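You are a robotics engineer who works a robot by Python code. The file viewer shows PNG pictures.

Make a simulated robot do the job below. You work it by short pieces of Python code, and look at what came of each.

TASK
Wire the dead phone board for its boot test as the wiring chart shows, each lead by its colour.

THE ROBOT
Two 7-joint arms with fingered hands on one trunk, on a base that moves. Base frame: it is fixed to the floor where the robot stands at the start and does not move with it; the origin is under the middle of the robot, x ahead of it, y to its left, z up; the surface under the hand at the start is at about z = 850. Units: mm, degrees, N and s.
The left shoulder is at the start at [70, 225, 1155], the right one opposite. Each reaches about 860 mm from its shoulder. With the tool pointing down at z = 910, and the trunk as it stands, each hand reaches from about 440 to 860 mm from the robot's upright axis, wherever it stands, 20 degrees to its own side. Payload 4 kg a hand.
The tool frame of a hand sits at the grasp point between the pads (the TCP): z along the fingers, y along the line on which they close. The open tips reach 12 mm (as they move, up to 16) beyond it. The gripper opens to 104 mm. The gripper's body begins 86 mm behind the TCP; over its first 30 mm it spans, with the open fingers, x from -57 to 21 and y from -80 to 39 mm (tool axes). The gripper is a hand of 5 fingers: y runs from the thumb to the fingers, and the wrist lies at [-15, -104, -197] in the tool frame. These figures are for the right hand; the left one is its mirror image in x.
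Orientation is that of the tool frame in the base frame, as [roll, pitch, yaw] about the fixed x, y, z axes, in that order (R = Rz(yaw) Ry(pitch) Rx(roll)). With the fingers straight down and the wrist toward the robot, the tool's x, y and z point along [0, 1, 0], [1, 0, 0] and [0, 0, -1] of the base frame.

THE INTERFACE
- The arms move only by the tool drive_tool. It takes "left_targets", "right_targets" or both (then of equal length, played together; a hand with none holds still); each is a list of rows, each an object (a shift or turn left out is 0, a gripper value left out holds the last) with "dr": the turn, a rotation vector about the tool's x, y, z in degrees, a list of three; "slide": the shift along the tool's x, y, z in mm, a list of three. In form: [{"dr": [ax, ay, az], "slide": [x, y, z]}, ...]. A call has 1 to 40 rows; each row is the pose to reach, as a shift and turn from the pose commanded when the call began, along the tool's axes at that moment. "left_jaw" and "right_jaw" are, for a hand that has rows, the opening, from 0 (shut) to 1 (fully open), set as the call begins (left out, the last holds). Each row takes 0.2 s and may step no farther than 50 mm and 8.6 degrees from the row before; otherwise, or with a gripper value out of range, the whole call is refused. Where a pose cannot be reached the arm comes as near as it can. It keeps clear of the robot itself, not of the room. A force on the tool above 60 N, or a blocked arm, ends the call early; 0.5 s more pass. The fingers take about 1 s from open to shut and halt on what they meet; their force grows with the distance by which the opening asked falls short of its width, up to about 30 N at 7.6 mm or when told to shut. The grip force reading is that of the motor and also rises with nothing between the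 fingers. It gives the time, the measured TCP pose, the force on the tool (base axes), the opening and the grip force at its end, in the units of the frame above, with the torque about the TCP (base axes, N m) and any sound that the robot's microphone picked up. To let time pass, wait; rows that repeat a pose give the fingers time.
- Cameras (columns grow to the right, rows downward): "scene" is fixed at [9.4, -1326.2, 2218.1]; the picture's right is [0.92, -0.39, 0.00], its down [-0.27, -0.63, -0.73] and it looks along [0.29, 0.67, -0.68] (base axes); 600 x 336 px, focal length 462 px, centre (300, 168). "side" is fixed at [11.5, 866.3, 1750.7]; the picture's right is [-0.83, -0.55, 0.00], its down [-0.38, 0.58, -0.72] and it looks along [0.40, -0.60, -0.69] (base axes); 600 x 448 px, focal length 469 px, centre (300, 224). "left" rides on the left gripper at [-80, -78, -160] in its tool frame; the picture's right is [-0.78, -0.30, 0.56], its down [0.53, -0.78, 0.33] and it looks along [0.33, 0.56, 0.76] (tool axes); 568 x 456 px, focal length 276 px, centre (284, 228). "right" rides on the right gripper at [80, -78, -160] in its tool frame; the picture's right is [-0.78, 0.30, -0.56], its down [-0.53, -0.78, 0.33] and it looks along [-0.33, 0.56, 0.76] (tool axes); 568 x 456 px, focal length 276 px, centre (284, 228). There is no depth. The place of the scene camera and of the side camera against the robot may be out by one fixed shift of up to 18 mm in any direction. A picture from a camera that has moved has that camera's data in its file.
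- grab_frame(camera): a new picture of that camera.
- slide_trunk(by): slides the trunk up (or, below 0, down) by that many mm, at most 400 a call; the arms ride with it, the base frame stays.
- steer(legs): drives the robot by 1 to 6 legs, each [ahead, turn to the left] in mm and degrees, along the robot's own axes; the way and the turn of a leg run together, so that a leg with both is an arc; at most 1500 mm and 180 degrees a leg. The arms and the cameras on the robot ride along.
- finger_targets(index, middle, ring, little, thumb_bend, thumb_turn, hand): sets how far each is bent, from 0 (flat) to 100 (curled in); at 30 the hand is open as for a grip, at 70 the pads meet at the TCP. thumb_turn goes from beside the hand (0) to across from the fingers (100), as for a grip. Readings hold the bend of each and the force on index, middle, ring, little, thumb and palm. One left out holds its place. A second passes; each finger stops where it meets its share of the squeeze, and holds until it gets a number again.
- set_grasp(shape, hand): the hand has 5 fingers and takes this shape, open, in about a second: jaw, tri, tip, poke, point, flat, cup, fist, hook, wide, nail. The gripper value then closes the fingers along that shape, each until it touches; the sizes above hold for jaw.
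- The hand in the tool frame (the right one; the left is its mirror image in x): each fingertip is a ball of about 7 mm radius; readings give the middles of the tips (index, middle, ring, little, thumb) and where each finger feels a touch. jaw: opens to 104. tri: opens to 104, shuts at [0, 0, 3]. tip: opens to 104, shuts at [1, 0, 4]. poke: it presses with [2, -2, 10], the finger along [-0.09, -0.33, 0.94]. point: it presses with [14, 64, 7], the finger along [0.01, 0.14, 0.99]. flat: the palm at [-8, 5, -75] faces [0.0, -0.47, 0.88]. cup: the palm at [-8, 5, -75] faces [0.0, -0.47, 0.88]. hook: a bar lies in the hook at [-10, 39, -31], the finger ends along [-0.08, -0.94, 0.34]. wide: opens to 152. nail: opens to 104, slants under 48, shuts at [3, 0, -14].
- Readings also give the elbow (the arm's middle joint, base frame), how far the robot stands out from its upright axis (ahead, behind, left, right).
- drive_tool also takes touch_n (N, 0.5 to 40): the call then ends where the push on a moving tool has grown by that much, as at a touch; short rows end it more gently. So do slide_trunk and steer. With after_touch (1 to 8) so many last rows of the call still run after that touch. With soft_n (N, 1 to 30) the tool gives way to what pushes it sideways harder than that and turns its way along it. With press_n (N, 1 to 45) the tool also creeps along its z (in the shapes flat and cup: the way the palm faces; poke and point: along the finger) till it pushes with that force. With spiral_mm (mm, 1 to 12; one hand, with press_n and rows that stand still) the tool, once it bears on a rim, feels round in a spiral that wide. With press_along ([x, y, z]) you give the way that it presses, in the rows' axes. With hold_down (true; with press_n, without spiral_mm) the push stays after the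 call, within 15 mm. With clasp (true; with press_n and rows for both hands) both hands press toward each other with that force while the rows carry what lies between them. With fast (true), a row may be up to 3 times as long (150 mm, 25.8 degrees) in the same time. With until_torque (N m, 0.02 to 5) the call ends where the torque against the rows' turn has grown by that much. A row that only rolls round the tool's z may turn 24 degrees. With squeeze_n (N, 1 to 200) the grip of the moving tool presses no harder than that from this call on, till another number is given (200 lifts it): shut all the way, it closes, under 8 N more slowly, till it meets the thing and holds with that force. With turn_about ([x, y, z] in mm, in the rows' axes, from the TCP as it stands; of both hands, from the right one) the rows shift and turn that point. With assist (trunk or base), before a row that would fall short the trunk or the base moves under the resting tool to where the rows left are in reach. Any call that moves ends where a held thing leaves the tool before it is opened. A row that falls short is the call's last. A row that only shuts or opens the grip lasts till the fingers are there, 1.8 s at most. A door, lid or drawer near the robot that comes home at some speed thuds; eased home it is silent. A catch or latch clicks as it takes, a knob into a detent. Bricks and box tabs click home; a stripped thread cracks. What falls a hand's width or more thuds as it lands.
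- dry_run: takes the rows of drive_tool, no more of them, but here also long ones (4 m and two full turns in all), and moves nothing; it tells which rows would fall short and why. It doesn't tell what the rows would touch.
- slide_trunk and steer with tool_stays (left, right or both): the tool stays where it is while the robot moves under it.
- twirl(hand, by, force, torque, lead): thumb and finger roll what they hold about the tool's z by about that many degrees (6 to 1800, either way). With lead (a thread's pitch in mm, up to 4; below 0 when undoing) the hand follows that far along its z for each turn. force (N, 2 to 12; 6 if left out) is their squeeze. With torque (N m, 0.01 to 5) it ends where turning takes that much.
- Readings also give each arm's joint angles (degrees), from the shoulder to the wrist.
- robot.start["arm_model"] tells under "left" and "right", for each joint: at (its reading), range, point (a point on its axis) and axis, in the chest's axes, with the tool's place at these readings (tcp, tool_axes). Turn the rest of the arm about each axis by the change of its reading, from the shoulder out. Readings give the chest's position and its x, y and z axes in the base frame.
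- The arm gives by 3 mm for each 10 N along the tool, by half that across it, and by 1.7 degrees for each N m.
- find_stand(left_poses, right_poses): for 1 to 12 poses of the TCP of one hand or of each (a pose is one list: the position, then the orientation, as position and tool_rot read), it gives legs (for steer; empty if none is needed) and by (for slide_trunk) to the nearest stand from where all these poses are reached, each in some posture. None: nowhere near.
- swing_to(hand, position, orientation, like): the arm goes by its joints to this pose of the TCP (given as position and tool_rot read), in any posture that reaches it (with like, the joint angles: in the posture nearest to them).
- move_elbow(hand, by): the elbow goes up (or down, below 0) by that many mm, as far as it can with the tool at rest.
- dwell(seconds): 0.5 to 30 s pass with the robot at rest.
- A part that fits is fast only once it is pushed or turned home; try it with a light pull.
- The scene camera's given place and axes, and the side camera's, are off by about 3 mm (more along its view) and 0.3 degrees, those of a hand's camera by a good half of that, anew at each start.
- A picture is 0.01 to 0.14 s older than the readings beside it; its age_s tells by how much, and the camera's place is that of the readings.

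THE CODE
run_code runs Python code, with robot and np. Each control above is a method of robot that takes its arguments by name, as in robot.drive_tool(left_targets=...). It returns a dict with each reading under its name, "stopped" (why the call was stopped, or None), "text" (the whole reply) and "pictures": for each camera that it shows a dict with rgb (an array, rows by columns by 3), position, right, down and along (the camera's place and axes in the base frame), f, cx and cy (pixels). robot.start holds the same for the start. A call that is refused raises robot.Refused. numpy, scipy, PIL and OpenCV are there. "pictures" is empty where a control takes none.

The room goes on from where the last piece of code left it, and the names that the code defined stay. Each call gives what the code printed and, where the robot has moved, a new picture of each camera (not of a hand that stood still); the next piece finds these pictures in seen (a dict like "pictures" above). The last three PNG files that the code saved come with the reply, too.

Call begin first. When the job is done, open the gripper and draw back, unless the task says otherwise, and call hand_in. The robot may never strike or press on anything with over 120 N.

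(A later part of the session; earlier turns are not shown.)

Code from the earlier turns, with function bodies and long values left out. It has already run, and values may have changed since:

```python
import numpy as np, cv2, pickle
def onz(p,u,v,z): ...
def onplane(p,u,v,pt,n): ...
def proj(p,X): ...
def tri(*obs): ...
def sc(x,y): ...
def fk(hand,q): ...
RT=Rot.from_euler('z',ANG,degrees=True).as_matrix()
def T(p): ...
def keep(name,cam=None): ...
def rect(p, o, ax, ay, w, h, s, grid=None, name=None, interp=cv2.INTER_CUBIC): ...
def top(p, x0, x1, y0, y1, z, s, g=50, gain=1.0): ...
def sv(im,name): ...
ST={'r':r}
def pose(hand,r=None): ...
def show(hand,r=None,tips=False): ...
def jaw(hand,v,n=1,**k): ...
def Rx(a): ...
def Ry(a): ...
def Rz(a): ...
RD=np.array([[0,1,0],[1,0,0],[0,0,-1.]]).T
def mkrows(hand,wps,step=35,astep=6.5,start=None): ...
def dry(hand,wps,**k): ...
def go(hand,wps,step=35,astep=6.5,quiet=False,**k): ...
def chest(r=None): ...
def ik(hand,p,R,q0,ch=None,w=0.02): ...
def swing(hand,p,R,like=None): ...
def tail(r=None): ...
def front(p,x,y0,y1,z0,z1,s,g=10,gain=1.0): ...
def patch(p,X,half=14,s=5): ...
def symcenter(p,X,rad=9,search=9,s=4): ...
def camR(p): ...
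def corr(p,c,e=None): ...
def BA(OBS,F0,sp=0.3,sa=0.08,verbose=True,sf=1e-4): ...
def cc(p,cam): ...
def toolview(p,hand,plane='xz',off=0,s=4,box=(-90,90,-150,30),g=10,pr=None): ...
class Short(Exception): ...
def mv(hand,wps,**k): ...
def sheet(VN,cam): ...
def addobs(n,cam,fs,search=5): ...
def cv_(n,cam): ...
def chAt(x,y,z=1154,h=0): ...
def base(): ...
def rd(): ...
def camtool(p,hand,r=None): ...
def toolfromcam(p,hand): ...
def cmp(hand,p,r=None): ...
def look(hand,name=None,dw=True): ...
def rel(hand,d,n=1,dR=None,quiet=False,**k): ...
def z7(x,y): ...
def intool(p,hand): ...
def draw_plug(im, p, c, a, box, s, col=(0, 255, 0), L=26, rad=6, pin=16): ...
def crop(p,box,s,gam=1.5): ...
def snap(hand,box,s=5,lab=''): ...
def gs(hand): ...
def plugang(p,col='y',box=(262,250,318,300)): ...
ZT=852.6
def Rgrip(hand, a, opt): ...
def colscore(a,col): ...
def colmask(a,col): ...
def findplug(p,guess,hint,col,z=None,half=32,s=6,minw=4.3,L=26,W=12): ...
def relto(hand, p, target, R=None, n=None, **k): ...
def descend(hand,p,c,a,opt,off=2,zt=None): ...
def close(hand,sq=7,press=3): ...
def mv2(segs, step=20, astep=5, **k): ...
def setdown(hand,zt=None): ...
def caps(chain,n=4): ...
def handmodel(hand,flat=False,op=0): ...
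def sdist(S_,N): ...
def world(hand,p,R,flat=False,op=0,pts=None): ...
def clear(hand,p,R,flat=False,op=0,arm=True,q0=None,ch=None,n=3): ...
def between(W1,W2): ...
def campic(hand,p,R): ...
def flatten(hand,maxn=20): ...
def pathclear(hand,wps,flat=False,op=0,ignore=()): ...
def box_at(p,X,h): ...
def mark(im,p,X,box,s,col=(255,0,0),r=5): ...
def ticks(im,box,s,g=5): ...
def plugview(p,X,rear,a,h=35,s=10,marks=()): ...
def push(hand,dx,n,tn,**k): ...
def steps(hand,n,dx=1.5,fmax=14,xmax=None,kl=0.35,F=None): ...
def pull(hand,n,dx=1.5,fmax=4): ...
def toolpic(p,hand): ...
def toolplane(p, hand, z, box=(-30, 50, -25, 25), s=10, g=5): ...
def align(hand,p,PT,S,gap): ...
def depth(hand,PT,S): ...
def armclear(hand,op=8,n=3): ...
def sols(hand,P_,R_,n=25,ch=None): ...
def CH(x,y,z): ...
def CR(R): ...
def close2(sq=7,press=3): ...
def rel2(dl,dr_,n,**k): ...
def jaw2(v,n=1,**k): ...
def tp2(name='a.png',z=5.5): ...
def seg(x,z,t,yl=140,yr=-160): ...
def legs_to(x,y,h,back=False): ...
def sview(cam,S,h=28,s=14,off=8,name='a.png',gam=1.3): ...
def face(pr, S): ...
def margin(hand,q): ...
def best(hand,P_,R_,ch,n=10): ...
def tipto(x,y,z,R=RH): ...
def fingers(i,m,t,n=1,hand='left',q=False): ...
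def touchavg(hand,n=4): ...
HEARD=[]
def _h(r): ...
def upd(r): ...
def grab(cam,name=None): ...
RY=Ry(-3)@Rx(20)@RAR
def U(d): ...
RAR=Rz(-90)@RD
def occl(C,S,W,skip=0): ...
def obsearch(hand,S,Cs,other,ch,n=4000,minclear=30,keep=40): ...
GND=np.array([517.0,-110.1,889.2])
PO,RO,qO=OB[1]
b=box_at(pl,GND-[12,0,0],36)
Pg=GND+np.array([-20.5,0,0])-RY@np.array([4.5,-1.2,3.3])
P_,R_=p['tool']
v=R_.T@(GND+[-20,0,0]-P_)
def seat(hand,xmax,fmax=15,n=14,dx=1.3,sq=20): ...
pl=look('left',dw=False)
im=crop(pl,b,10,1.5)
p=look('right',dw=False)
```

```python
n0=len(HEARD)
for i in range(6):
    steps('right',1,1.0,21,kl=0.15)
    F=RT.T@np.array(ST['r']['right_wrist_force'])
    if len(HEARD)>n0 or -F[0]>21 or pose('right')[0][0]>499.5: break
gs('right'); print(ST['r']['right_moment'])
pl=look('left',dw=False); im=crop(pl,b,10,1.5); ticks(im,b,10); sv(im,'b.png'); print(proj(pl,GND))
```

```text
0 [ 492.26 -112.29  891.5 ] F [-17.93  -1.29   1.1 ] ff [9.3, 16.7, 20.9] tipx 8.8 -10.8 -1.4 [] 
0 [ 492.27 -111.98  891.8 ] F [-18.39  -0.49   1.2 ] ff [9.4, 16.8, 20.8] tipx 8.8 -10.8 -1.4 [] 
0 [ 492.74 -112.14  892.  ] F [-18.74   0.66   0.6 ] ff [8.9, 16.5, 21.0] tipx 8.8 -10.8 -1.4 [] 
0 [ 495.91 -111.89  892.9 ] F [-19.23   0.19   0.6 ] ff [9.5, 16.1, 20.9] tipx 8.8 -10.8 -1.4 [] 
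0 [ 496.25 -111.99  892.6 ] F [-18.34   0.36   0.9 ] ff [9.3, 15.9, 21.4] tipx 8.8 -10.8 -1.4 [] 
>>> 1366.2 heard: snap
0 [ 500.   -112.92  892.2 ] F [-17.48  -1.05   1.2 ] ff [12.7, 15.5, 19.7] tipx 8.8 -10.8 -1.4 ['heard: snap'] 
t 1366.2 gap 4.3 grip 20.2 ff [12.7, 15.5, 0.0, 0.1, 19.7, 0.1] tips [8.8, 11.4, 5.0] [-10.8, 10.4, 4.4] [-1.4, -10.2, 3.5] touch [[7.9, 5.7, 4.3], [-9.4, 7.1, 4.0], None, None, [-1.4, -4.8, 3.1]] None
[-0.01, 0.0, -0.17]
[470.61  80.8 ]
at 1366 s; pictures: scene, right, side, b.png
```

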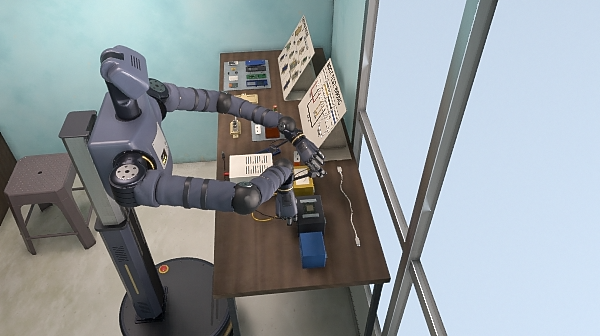

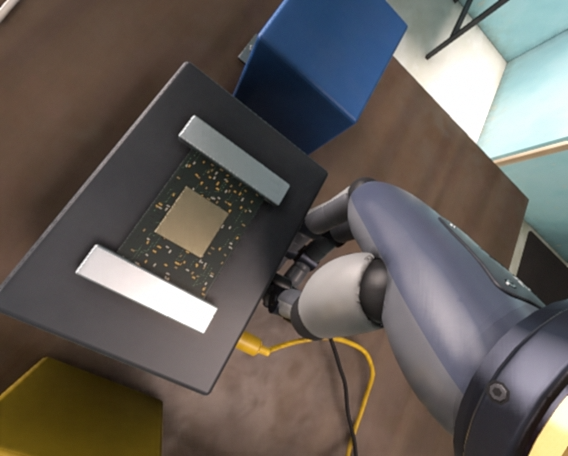

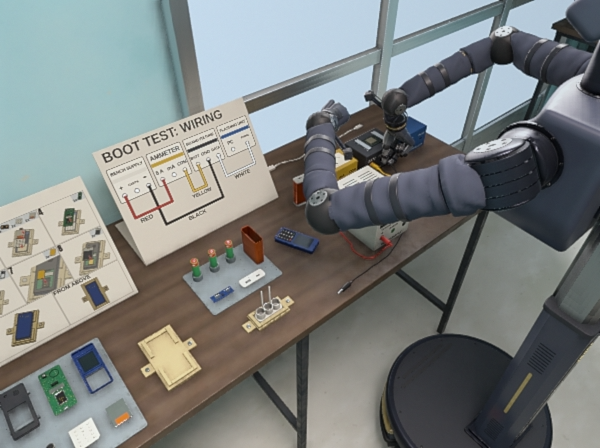

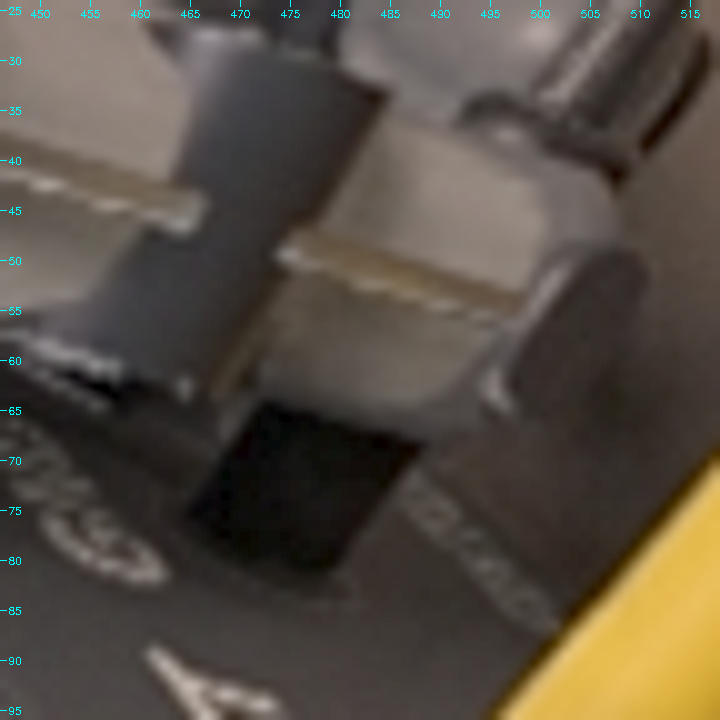

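```python
def ease(hand,lim=3,n=8):
    for i in range(n):
        F=RT.T@np.array(ST['r'][hand+'_wrist_force'])
        if -F[0]<lim: break
        rel(hand,[-min(3,0.3*-F[0]+0.5),0,0],1,quiet=True)
    print('eased',RT.T@np.array(ST['r'][hand+'_wrist_force']))
ease('right',4)
jaw('right',0.23,n=3); gs('right')
rel('right',np.array([-4,0,0])-RY[:,2]*20,3,quiet=True)
rel('right',np.array([-20,0,0])-RY[:,2]*70,4,quiet=True)
pl=look('left'); im=crop(pl,(440,10,568,140),6,1.5); sv(im,'b.png')
p=look('right',dw=False); sv(top(p,440,530,-180,40,889,5,10,1.4),'a.png')
mv('left',[(PO+[0,0,70],RO),(PO+[-90,80,130],RO)])
```

```text
eased [-1.6   2.44  0.8 ]
t 1370.1 gap 24.5 grip 0.0 ff [0.0, 0.0, 0.0, 0.0, 0.1, 0.1] tips [9.0, 18.7, 3.7] [-7.5, 18.9, 3.4] [-0.1, -20.1, 3.1] touch None None
left t 1374.6 pos [ 545.37   90.47 1117.1 ] x [0.763, 0.225, 0.606] z [0.646, -0.227, -0.729] F [ 0.13 -0.07  0.1 ] gap 26.0 grip 0.1 stop None
   q [57.8, 55.2, -54.3, 109.0, 88.3, -37.2, -54.6] elbow [ 201.34  445.11 1171.  ]
   err [ 5.54 -0.63  0.69] [ 0.06 -0.11 -0.05]
at 1375 s; pictures: scene, right, left, side, b.png, a.png
```

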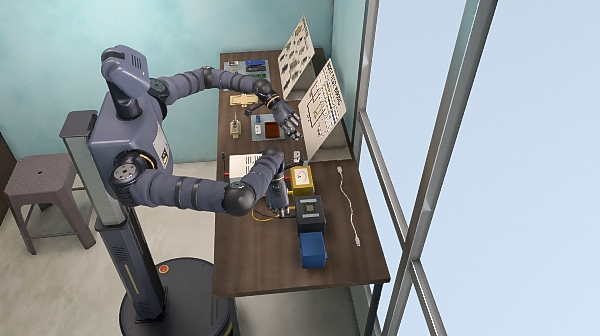

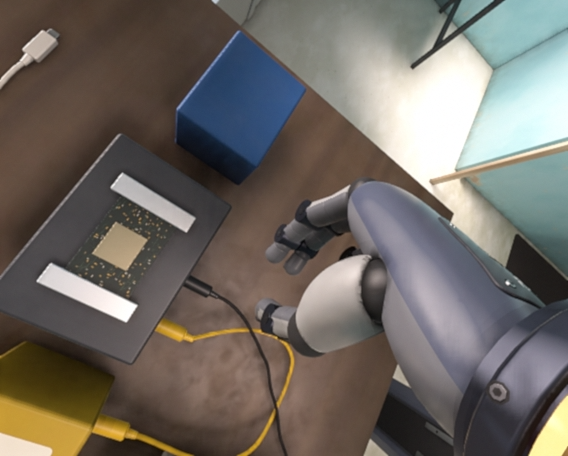

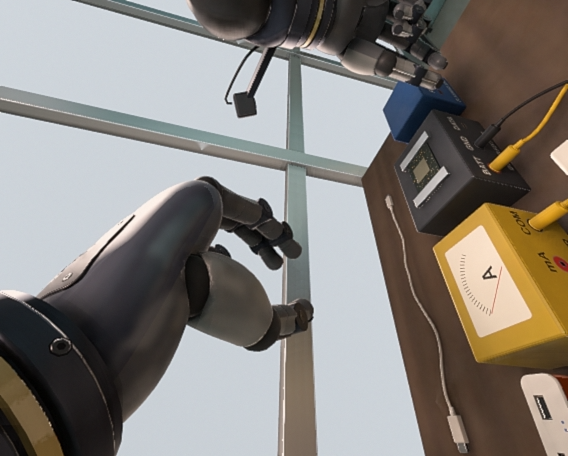

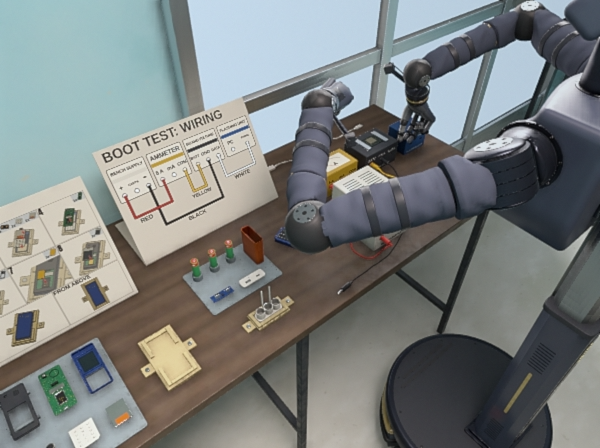

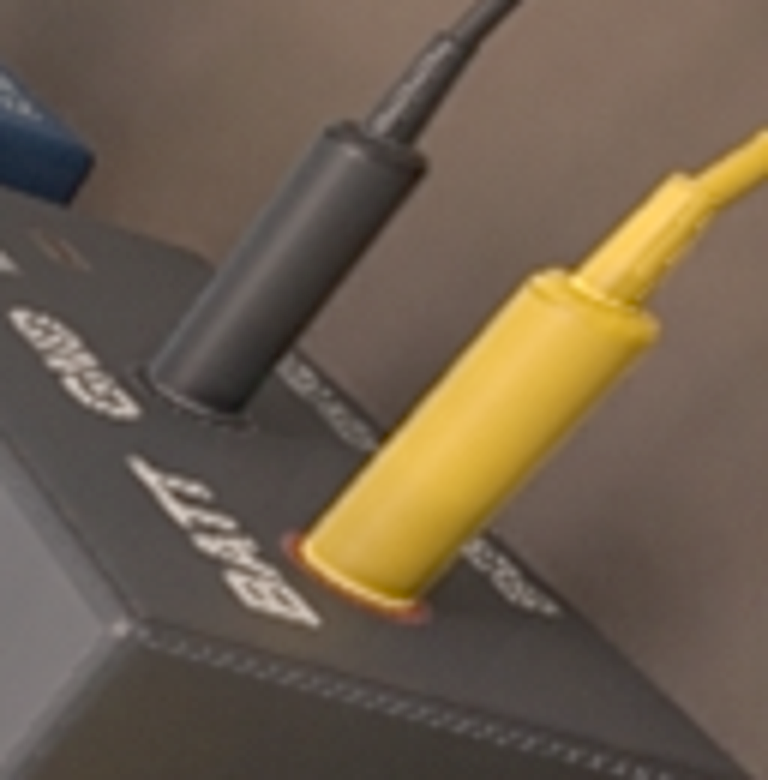

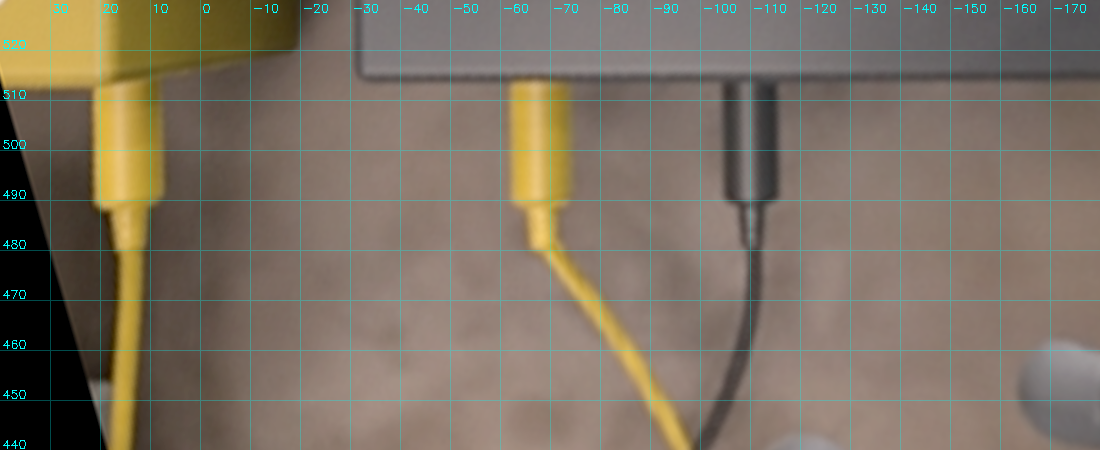

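```python
rel('right',[-10,0,75],3)
mv('left',[((430,330,1130),RD)])
RM=Ry(-3)@Rx(40)@RAR
for bx,by,cz in [(-280,286,1230),(-280,200,1230),(-250,150,1250),(-280,230,1280)]:
    c_=chAt(bx,by,cz)
    print((bx,by,cz),best('right',(240,290,863),RD,c_,8),best('right',(210,140,873),Rz(10)@RAR,c_,12),best('right',(245,-20,863),RAR,c_,12),best('right',(252,54,898),RM,c_,12))
```

```text
right t 1375.7 pos [ 457.33 -144.75 1054.1 ] x [0.999, 0.003, 0.054] z [0.05, 0.341, -0.939] F [ 1.   -0.53  0.  ] gap 24.5 grip 0.2 stop None
   q [104.8, 26.4, -107.2, 102.1, -86.9, 92.7, -16.5] elbow [ 320.97 -399.   1337.3 ]
left t 1378.9 pos [ 425.25  330.2  1129.4 ] x [-0.002, 1.0, 0.002] z [0.005, 0.002, -1.0] F [ 0.28 -0.23 -0.3 ] gap 26.0 grip 0.1 stop None
   q [56.8, 85.8, -43.3, 123.0, 73.1, -72.6, 37.8] elbow [  65.61  511.34 1256.7 ]
   err [-4.75  0.2  -0.6 ] [ 0.1 -0.3  0.1]
(-280, 286, 1230) (29.6, [87, 14, -117, 100, 41, -68, 107], [114, 0, 1204]) (8.7, [80, 22, -106, 97, -115, 106, -22], [98, -43, 1171]) (13.7, [77, 41, -101, 92, -122, 101, -34], [44, -140, 1167]) (43.1, [80, 53, -97, 97, -98, 72, -45], [0, -191, 1192])
(-280, 200, 1230) (26.1, [52, 3, -76, 88, 16, -89, 76], [54, -23, 1031]) (19.1, [90, 3, -120, 86, -98, 96, -16], [120, -24, 1222]) (13.8, [90, 25, -121, 89, 75, -93, 158], [97, -147, 1220]) (22.5, [100, 37, -124, 98, -86, 57, -32], [62, -210, 1265])
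(-250, 150, 1250) (19.1, [57, -4, -88, 82, 20, -87, 87], [96, -33, 1073]) (8.7, [99, -14, -136, 82, -79, 81, -11], [135, 20, 1285]) (22.1, [88, 18, -122, 90, -102, 93, -13], [139, -159, 1229]) (23.2, [54, 35, -67, 102, -119, 92, -31], [52, -249, 1093])
(-280, 230, 1280) (24.8, [82, 2, -121, 87, -139, 65, -70], [116, 12, 1224]) (3.0, [65, 13, -95, 85, 51, -112, 154], [85, -48, 1141]) (16.4, [82, 28, -118, 85, 67, -91, 156], [85, -134, 1227]) (24.9, [46, 39, -56, 94, -122, 90, -47], [-13, -192, 1103])
at 1379 s; pictures: scene, right, left, side
```

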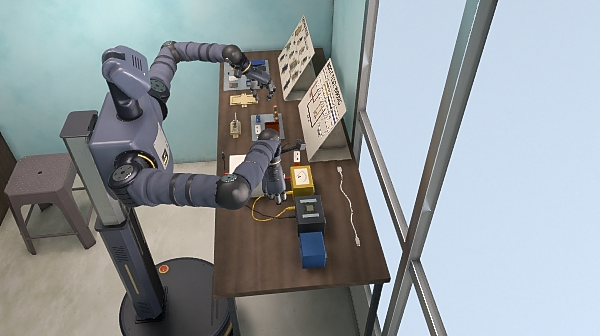

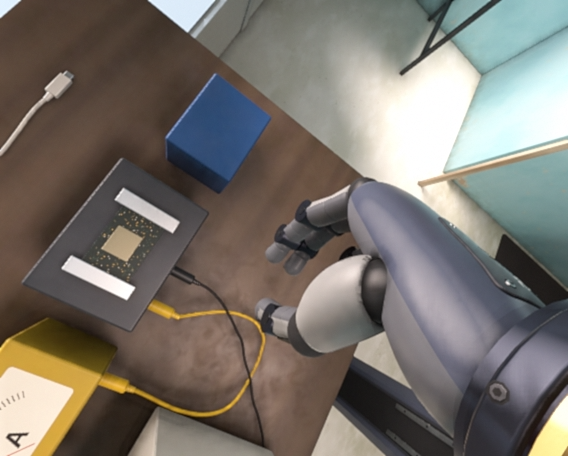

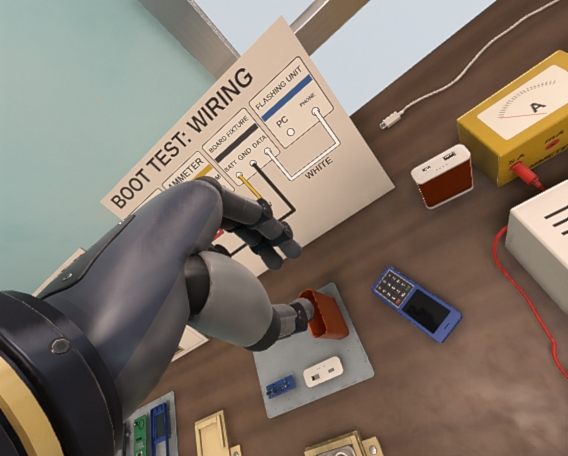

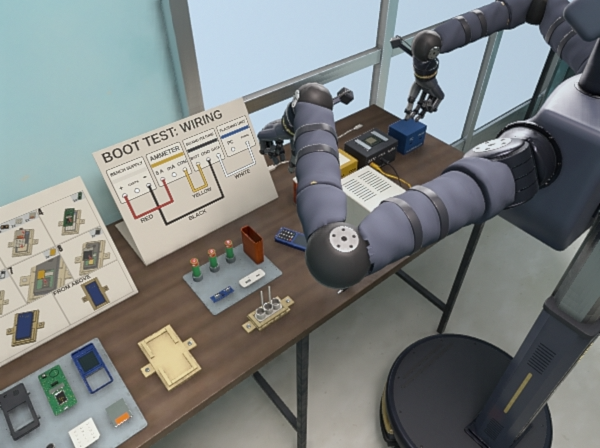

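```python
L=legs_to(-280,200,0,back=True); print(L)
r=upd(robot.steer(legs=L)); print(base(),r['stopped'],chest()[0]); show('right'); show('left')
pl=look('left'); pr=look('right',dw=False)
sv(top(pr,190,500,-200,360,ZT+4,2,20,1.4),'a.png'); sv(top(pl,190,400,100,460,ZT+5,3,20,1.4),'b.png')
```

```text
[[0, -45.27890291935125], [-338.2172257157951, 0], [0, 45.27890291935125]]
[-283.45  185.71    3.1 ] None [-286.7   186.06 1264.5 ]
right t 1385.3 pos [ 218.82  109.21 1052.  ] x [0.997, 0.051, 0.054] z [0.033, 0.344, -0.938] F [-0.2  -0.38  0.4 ] gap 24.5 grip 0.0 stop None
   q [104.7, 26.4, -107.1, 102.1, -86.9, 92.7, -16.5] elbow [  93.35 -148.04 1335.3 ]
left t 1385.3 pos [ 163.4   583.07 1129.8 ] x [-0.056, 0.998, 0.002] z [-0.0, 0.002, -1.0] F [0.23 0.28 0.4 ] gap 26.0 grip 0.1 stop None
   q [56.8, 85.4, -43.2, 122.9, 72.9, -73.3, 38.0] elbow [-204.57  747.27 1255.  ]
at 1386 s; pictures: scene, right, left, side, a.png, b.png
```

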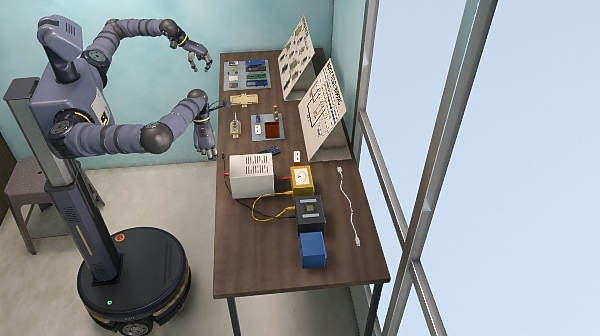

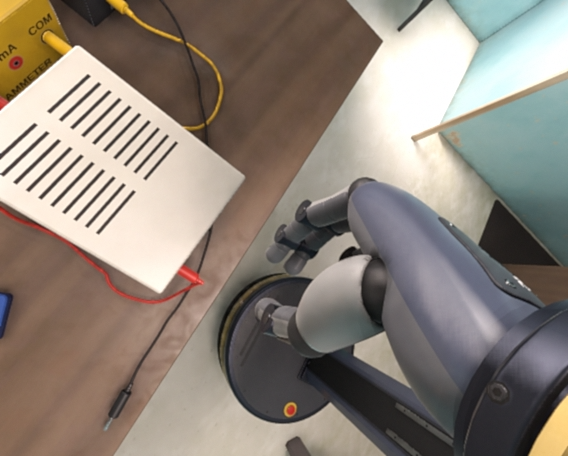

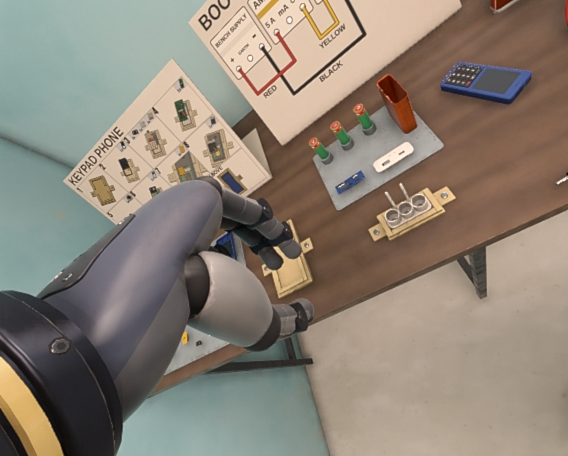

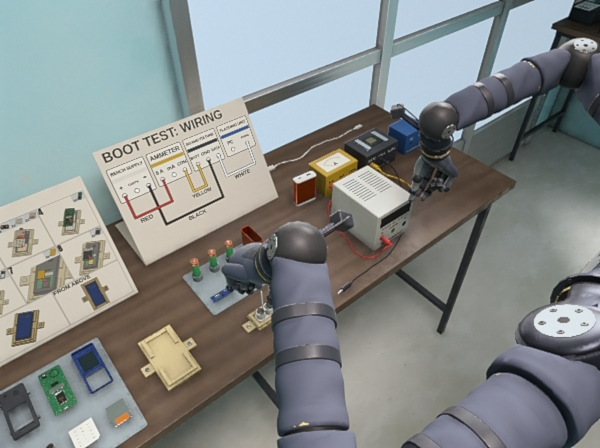

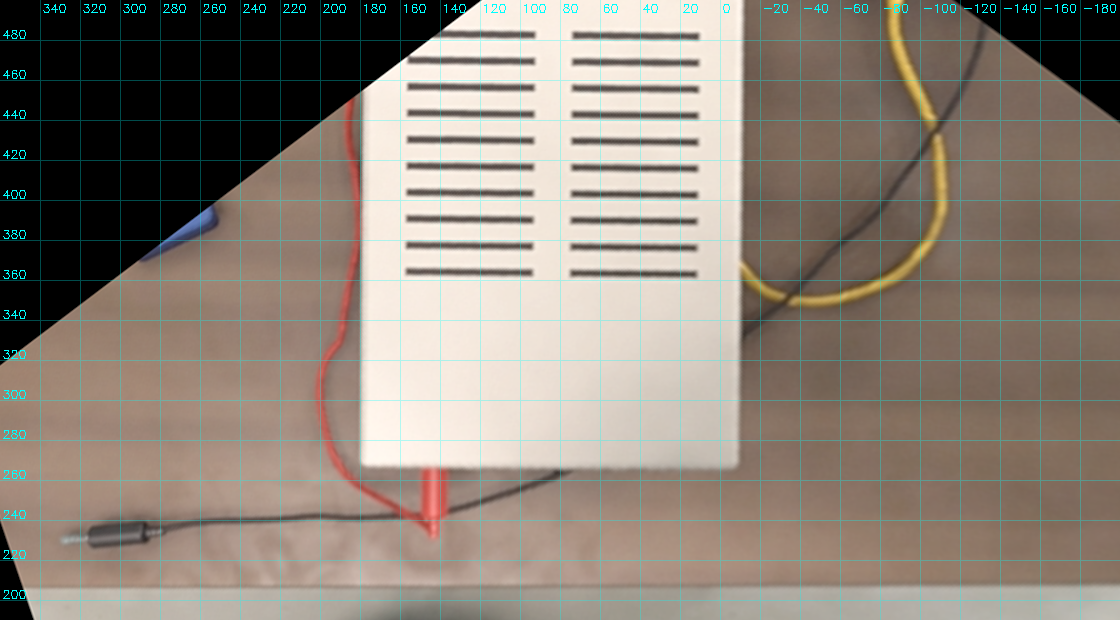

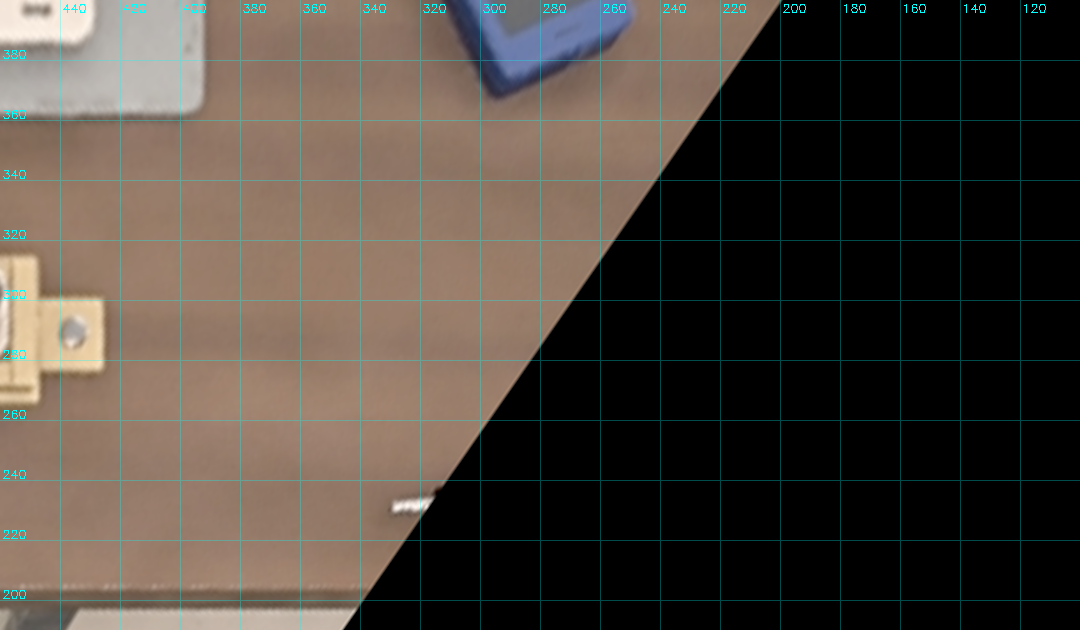

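```python
upd(robot.slide_trunk(by=float(1230-chest()[0][2])))
w=[((200,200,990),Rz(-45)@RD),((228,300,915),Rz(6)@RD)]
print(pathclear('right',w,op=8)); mv('right',w); jaw('right',0.27)
p=look('right'); sv(top(p,195,275,260,340,ZT+6,10,10,1.4),'a.png')
carry=[((230,298,873),Rz(6)@RD),((228,262,873),Rz(-35)@RD),((210,205,873),Rz(-72)@RD),((205,140,873),Rz(-80)@RD),((208,90,873),Rz(-85)@RD),((222,20,873),RAR),((245,-25,873),RAR)]
print(pathclear('right',carry,op=0,ignore=('table','apron'))); print(dry('right',carry)['text'][:300])
```

```text
[(47.5, 'index', 'supply'), (43.5, 'middle', 'supply')]
right t 1390.6 pos [227.76 300.11 914.  ] x [-0.106, 0.994, -0.005] z [-0.006, -0.006, -1.0] F [0.16 0.15 1.1 ] gap 24.5 grip 0.0 stop None
   q [95.7, -0.2, -117.9, 92.8, -125.6, 66.4, -74.8] elbow [ 121.95    1.22 1256.8 ]
   err [-0.24  0.11 -1.  ] [-0.34  0.37  0.1 ]
[(83.0, 'palm2', 'supply'), (62.5, 'ring', 'supply'), (22.9, 'middle', 'redplug'), (7.7, 'index', 'redplug'), (20.1, 'index', 'redplug'), (29.3, 'thumb', 'redplug'), (16.8, 'wrist', 'supply')]
every row is in reach
right fingertips at the last pose, as now bent (base frame): [[229.0, -121.0, 867.0], [213.0, -116.0, 867.0], [204.0, -84.0, 926.0], [193.0, -80.0, 933.0], [233.0, -77.0, 868.0]]
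at 1392 s; pictures: scene, right, left, side, a.png
```

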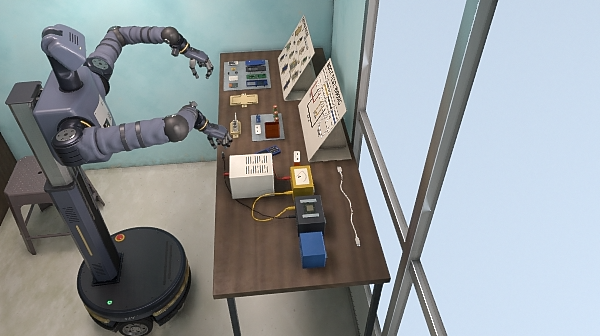

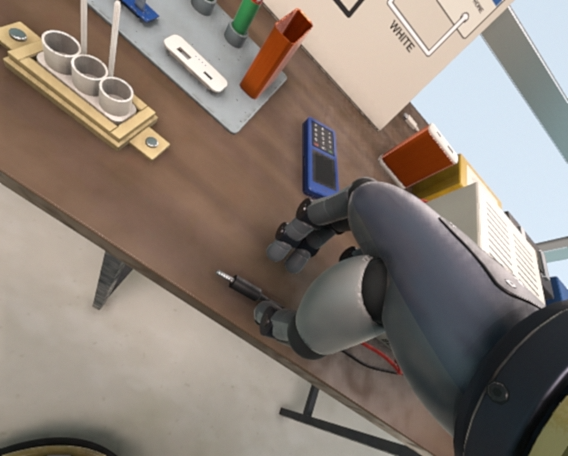

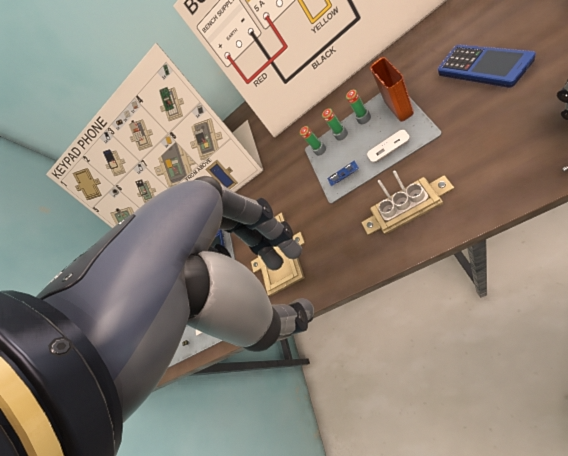

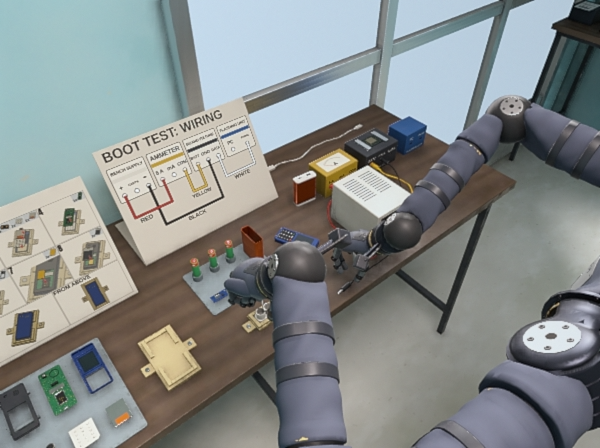

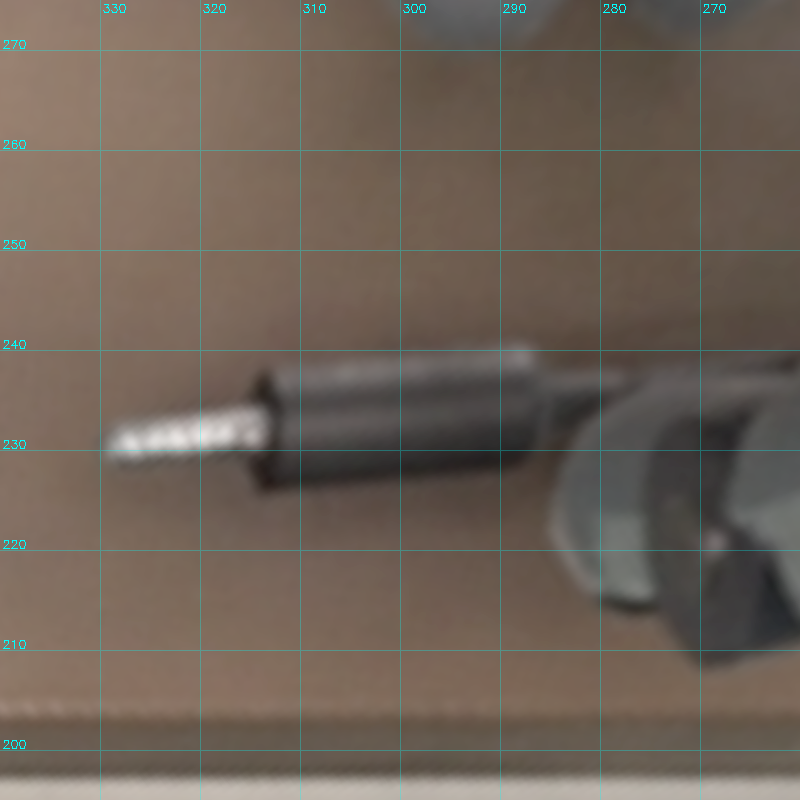

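```python
descend('right',p,np.array([233.8,300.0]),U(96),'A',off=1.5)
p=look('right'); print(p['tool'][0])
sv(toolplane(p,'right',5.0,(-35,40,-25,30),10),'a.png')
```

```text
target [233.96 298.51] at [233.2  296.77 861.6 ]
t 1394.9 gap 27.7 grip 0.1 ff [0.0, 0.0, 0.0, 0.0, 0.4, 0.0] tips [8.3, 20.6, 4.6] [-8.3, 21.1, 3.8] [0.1, -22.4, 3.0] touch [None, None, None, None, [4.2, -25.1, 11.9]] stopped in row 6 (right hand): the force on the tool changed by as much as was asked; the commanded pose now lies on the row's line, as far along as the tool got
[233.13 296.93 862.7 ]
at 1395 s; pictures: scene, right, side, a.png
```

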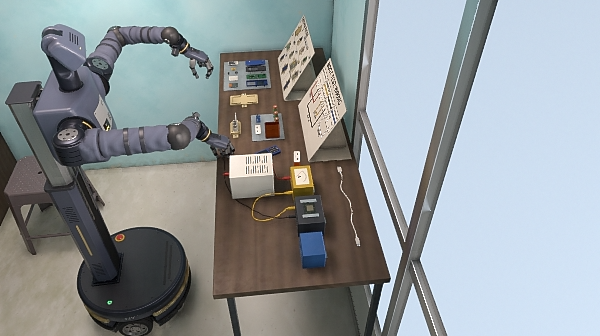

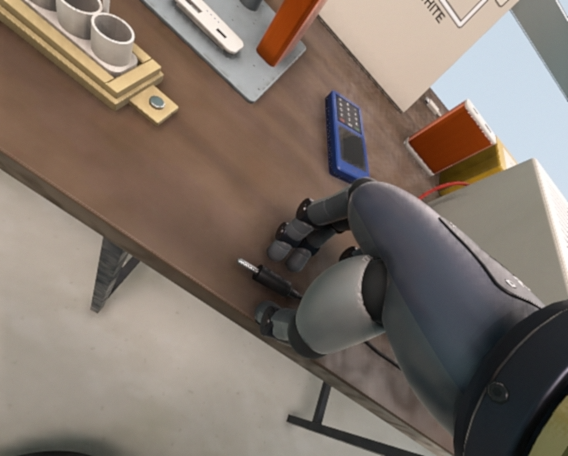

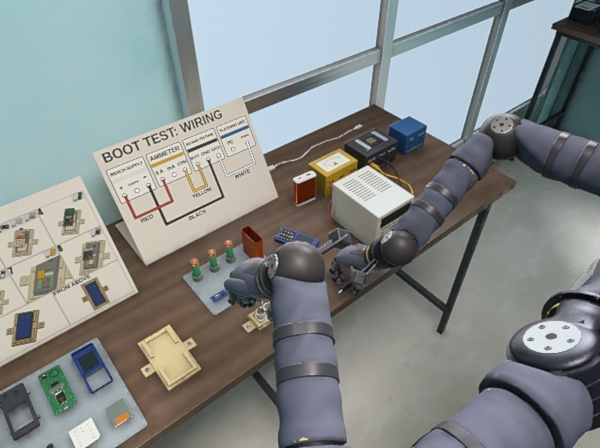

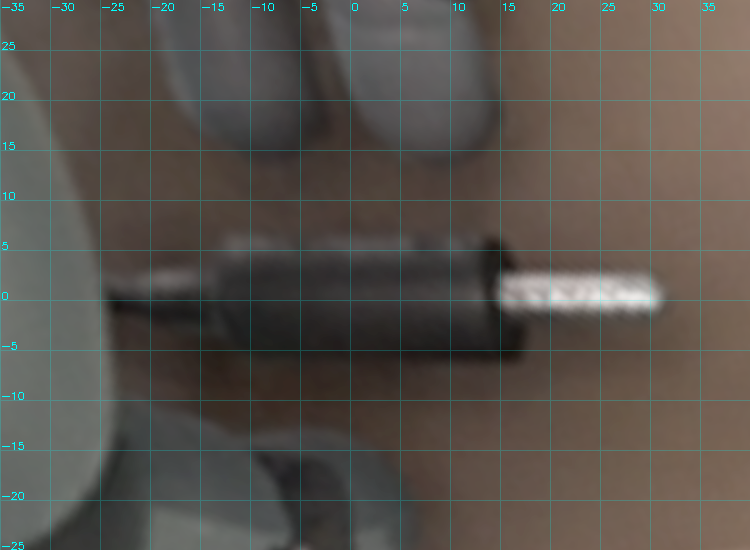

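```python
close('right')
rel('right',[0,0,15],2,quiet=True); gs('right')
if ST['r']['right_grip_force']>5.5 and ST['r']['right_finger_gap']>4:
    go('right',[((226,266,877),Rz(-35)@RD),((208,205,877),Rz(-72)@RD),((203,140,877),Rz(-80)@RD),((206,90,877),Rz(-85)@RD)],step=22,astep=6,quiet=True); gs('right')
    pm=look('right',dw=False)
    if ST['r']['right_finger_gap']>3.5:
        go('right',[((222,20,876),RAR),((243,-28,873),RAR)],step=22,astep=6,quiet=True); gs('right')
        p=look('right',dw=False)
        setdown('right')
        sv(toolplane(p,'right',5.5,(-35,40,-25,30),10),'a.png')
        rel('right',[-3,0,55],3)
    sv(pm['rgb'],'b.png')
```

```text
t 1398.2 gap 6.1 grip 7.5 ff [3.3, 4.1, 0.0, 0.0, 8.2, 0.1] tips [8.1, 9.3, 3.6] [-9.5, 8.0, 3.9] [0.1, -13.3, 3.0] touch [[9.5, 4.1, 5.7], [-8.7, 3.3, 6.6], None, None, [0.0, -8.6, 4.7]] None
t 1399.1 gap 6.1 grip 6.6 ff [2.7, 3.6, 0.0, 0.0, 6.7, 0.0] tips [8.1, 9.3, 3.6] [-9.5, 8.0, 3.9] [0.1, -13.3, 3.0] touch [[8.9, 3.8, 5.8], [-9.5, 2.6, 5.6], None, None, [-0.8, -8.4, 4.9]] None
t 1403.6 gap 6.1 grip 6.8 ff [2.8, 3.6, 0.0, 0.1, 6.4, 0.0] tips [8.1, 9.3, 3.6] [-9.5, 8.0, 3.9] [-1.2, -13.5, 2.6] touch [[9.1, 4.0, 4.5], [-9.3, 2.0, 5.8], None, None, [-1.1, -8.3, 5.1]] None
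t 1405.5 gap 6.1 grip 7.1 ff [2.6, 3.5, 0.0, 0.0, 6.3, 0.1] tips [8.1, 9.3, 3.6] [-9.5, 8.0, 3.9] [-1.2, -13.5, 2.6] touch [[9.1, 2.9, 5.5], [-9.0, 2.8, 5.5], None, None, [-1.3, -8.2, 5.5]] None
down at [241.73 -27.56 863.1 ]
t 1409.4 gap 28.4 grip 0.0 ff [0.0, 0.1, 0.0, 0.1, 0.1, 0.0] tips [8.4, 21.4, 3.5] [-8.8, 20.9, 3.7] [-0.3, -21.7, 2.6] touch None None
right t 1410.8 pos [238.53 -27.72 919.3 ] x [1.0, 0.003, -0.003] z [-0.003, -0.0, -1.0] F [-0.56  0.45  0.4 ] gap 28.4 grip 0.1 stop None
   q [93.3, 31.4, -115.0, 95.7, -103.6, 100.8, -22.2] elbow [  92.52 -175.32 1241.2 ]
at 1411 s; pictures: scene, right, side, a.png, b.png
```

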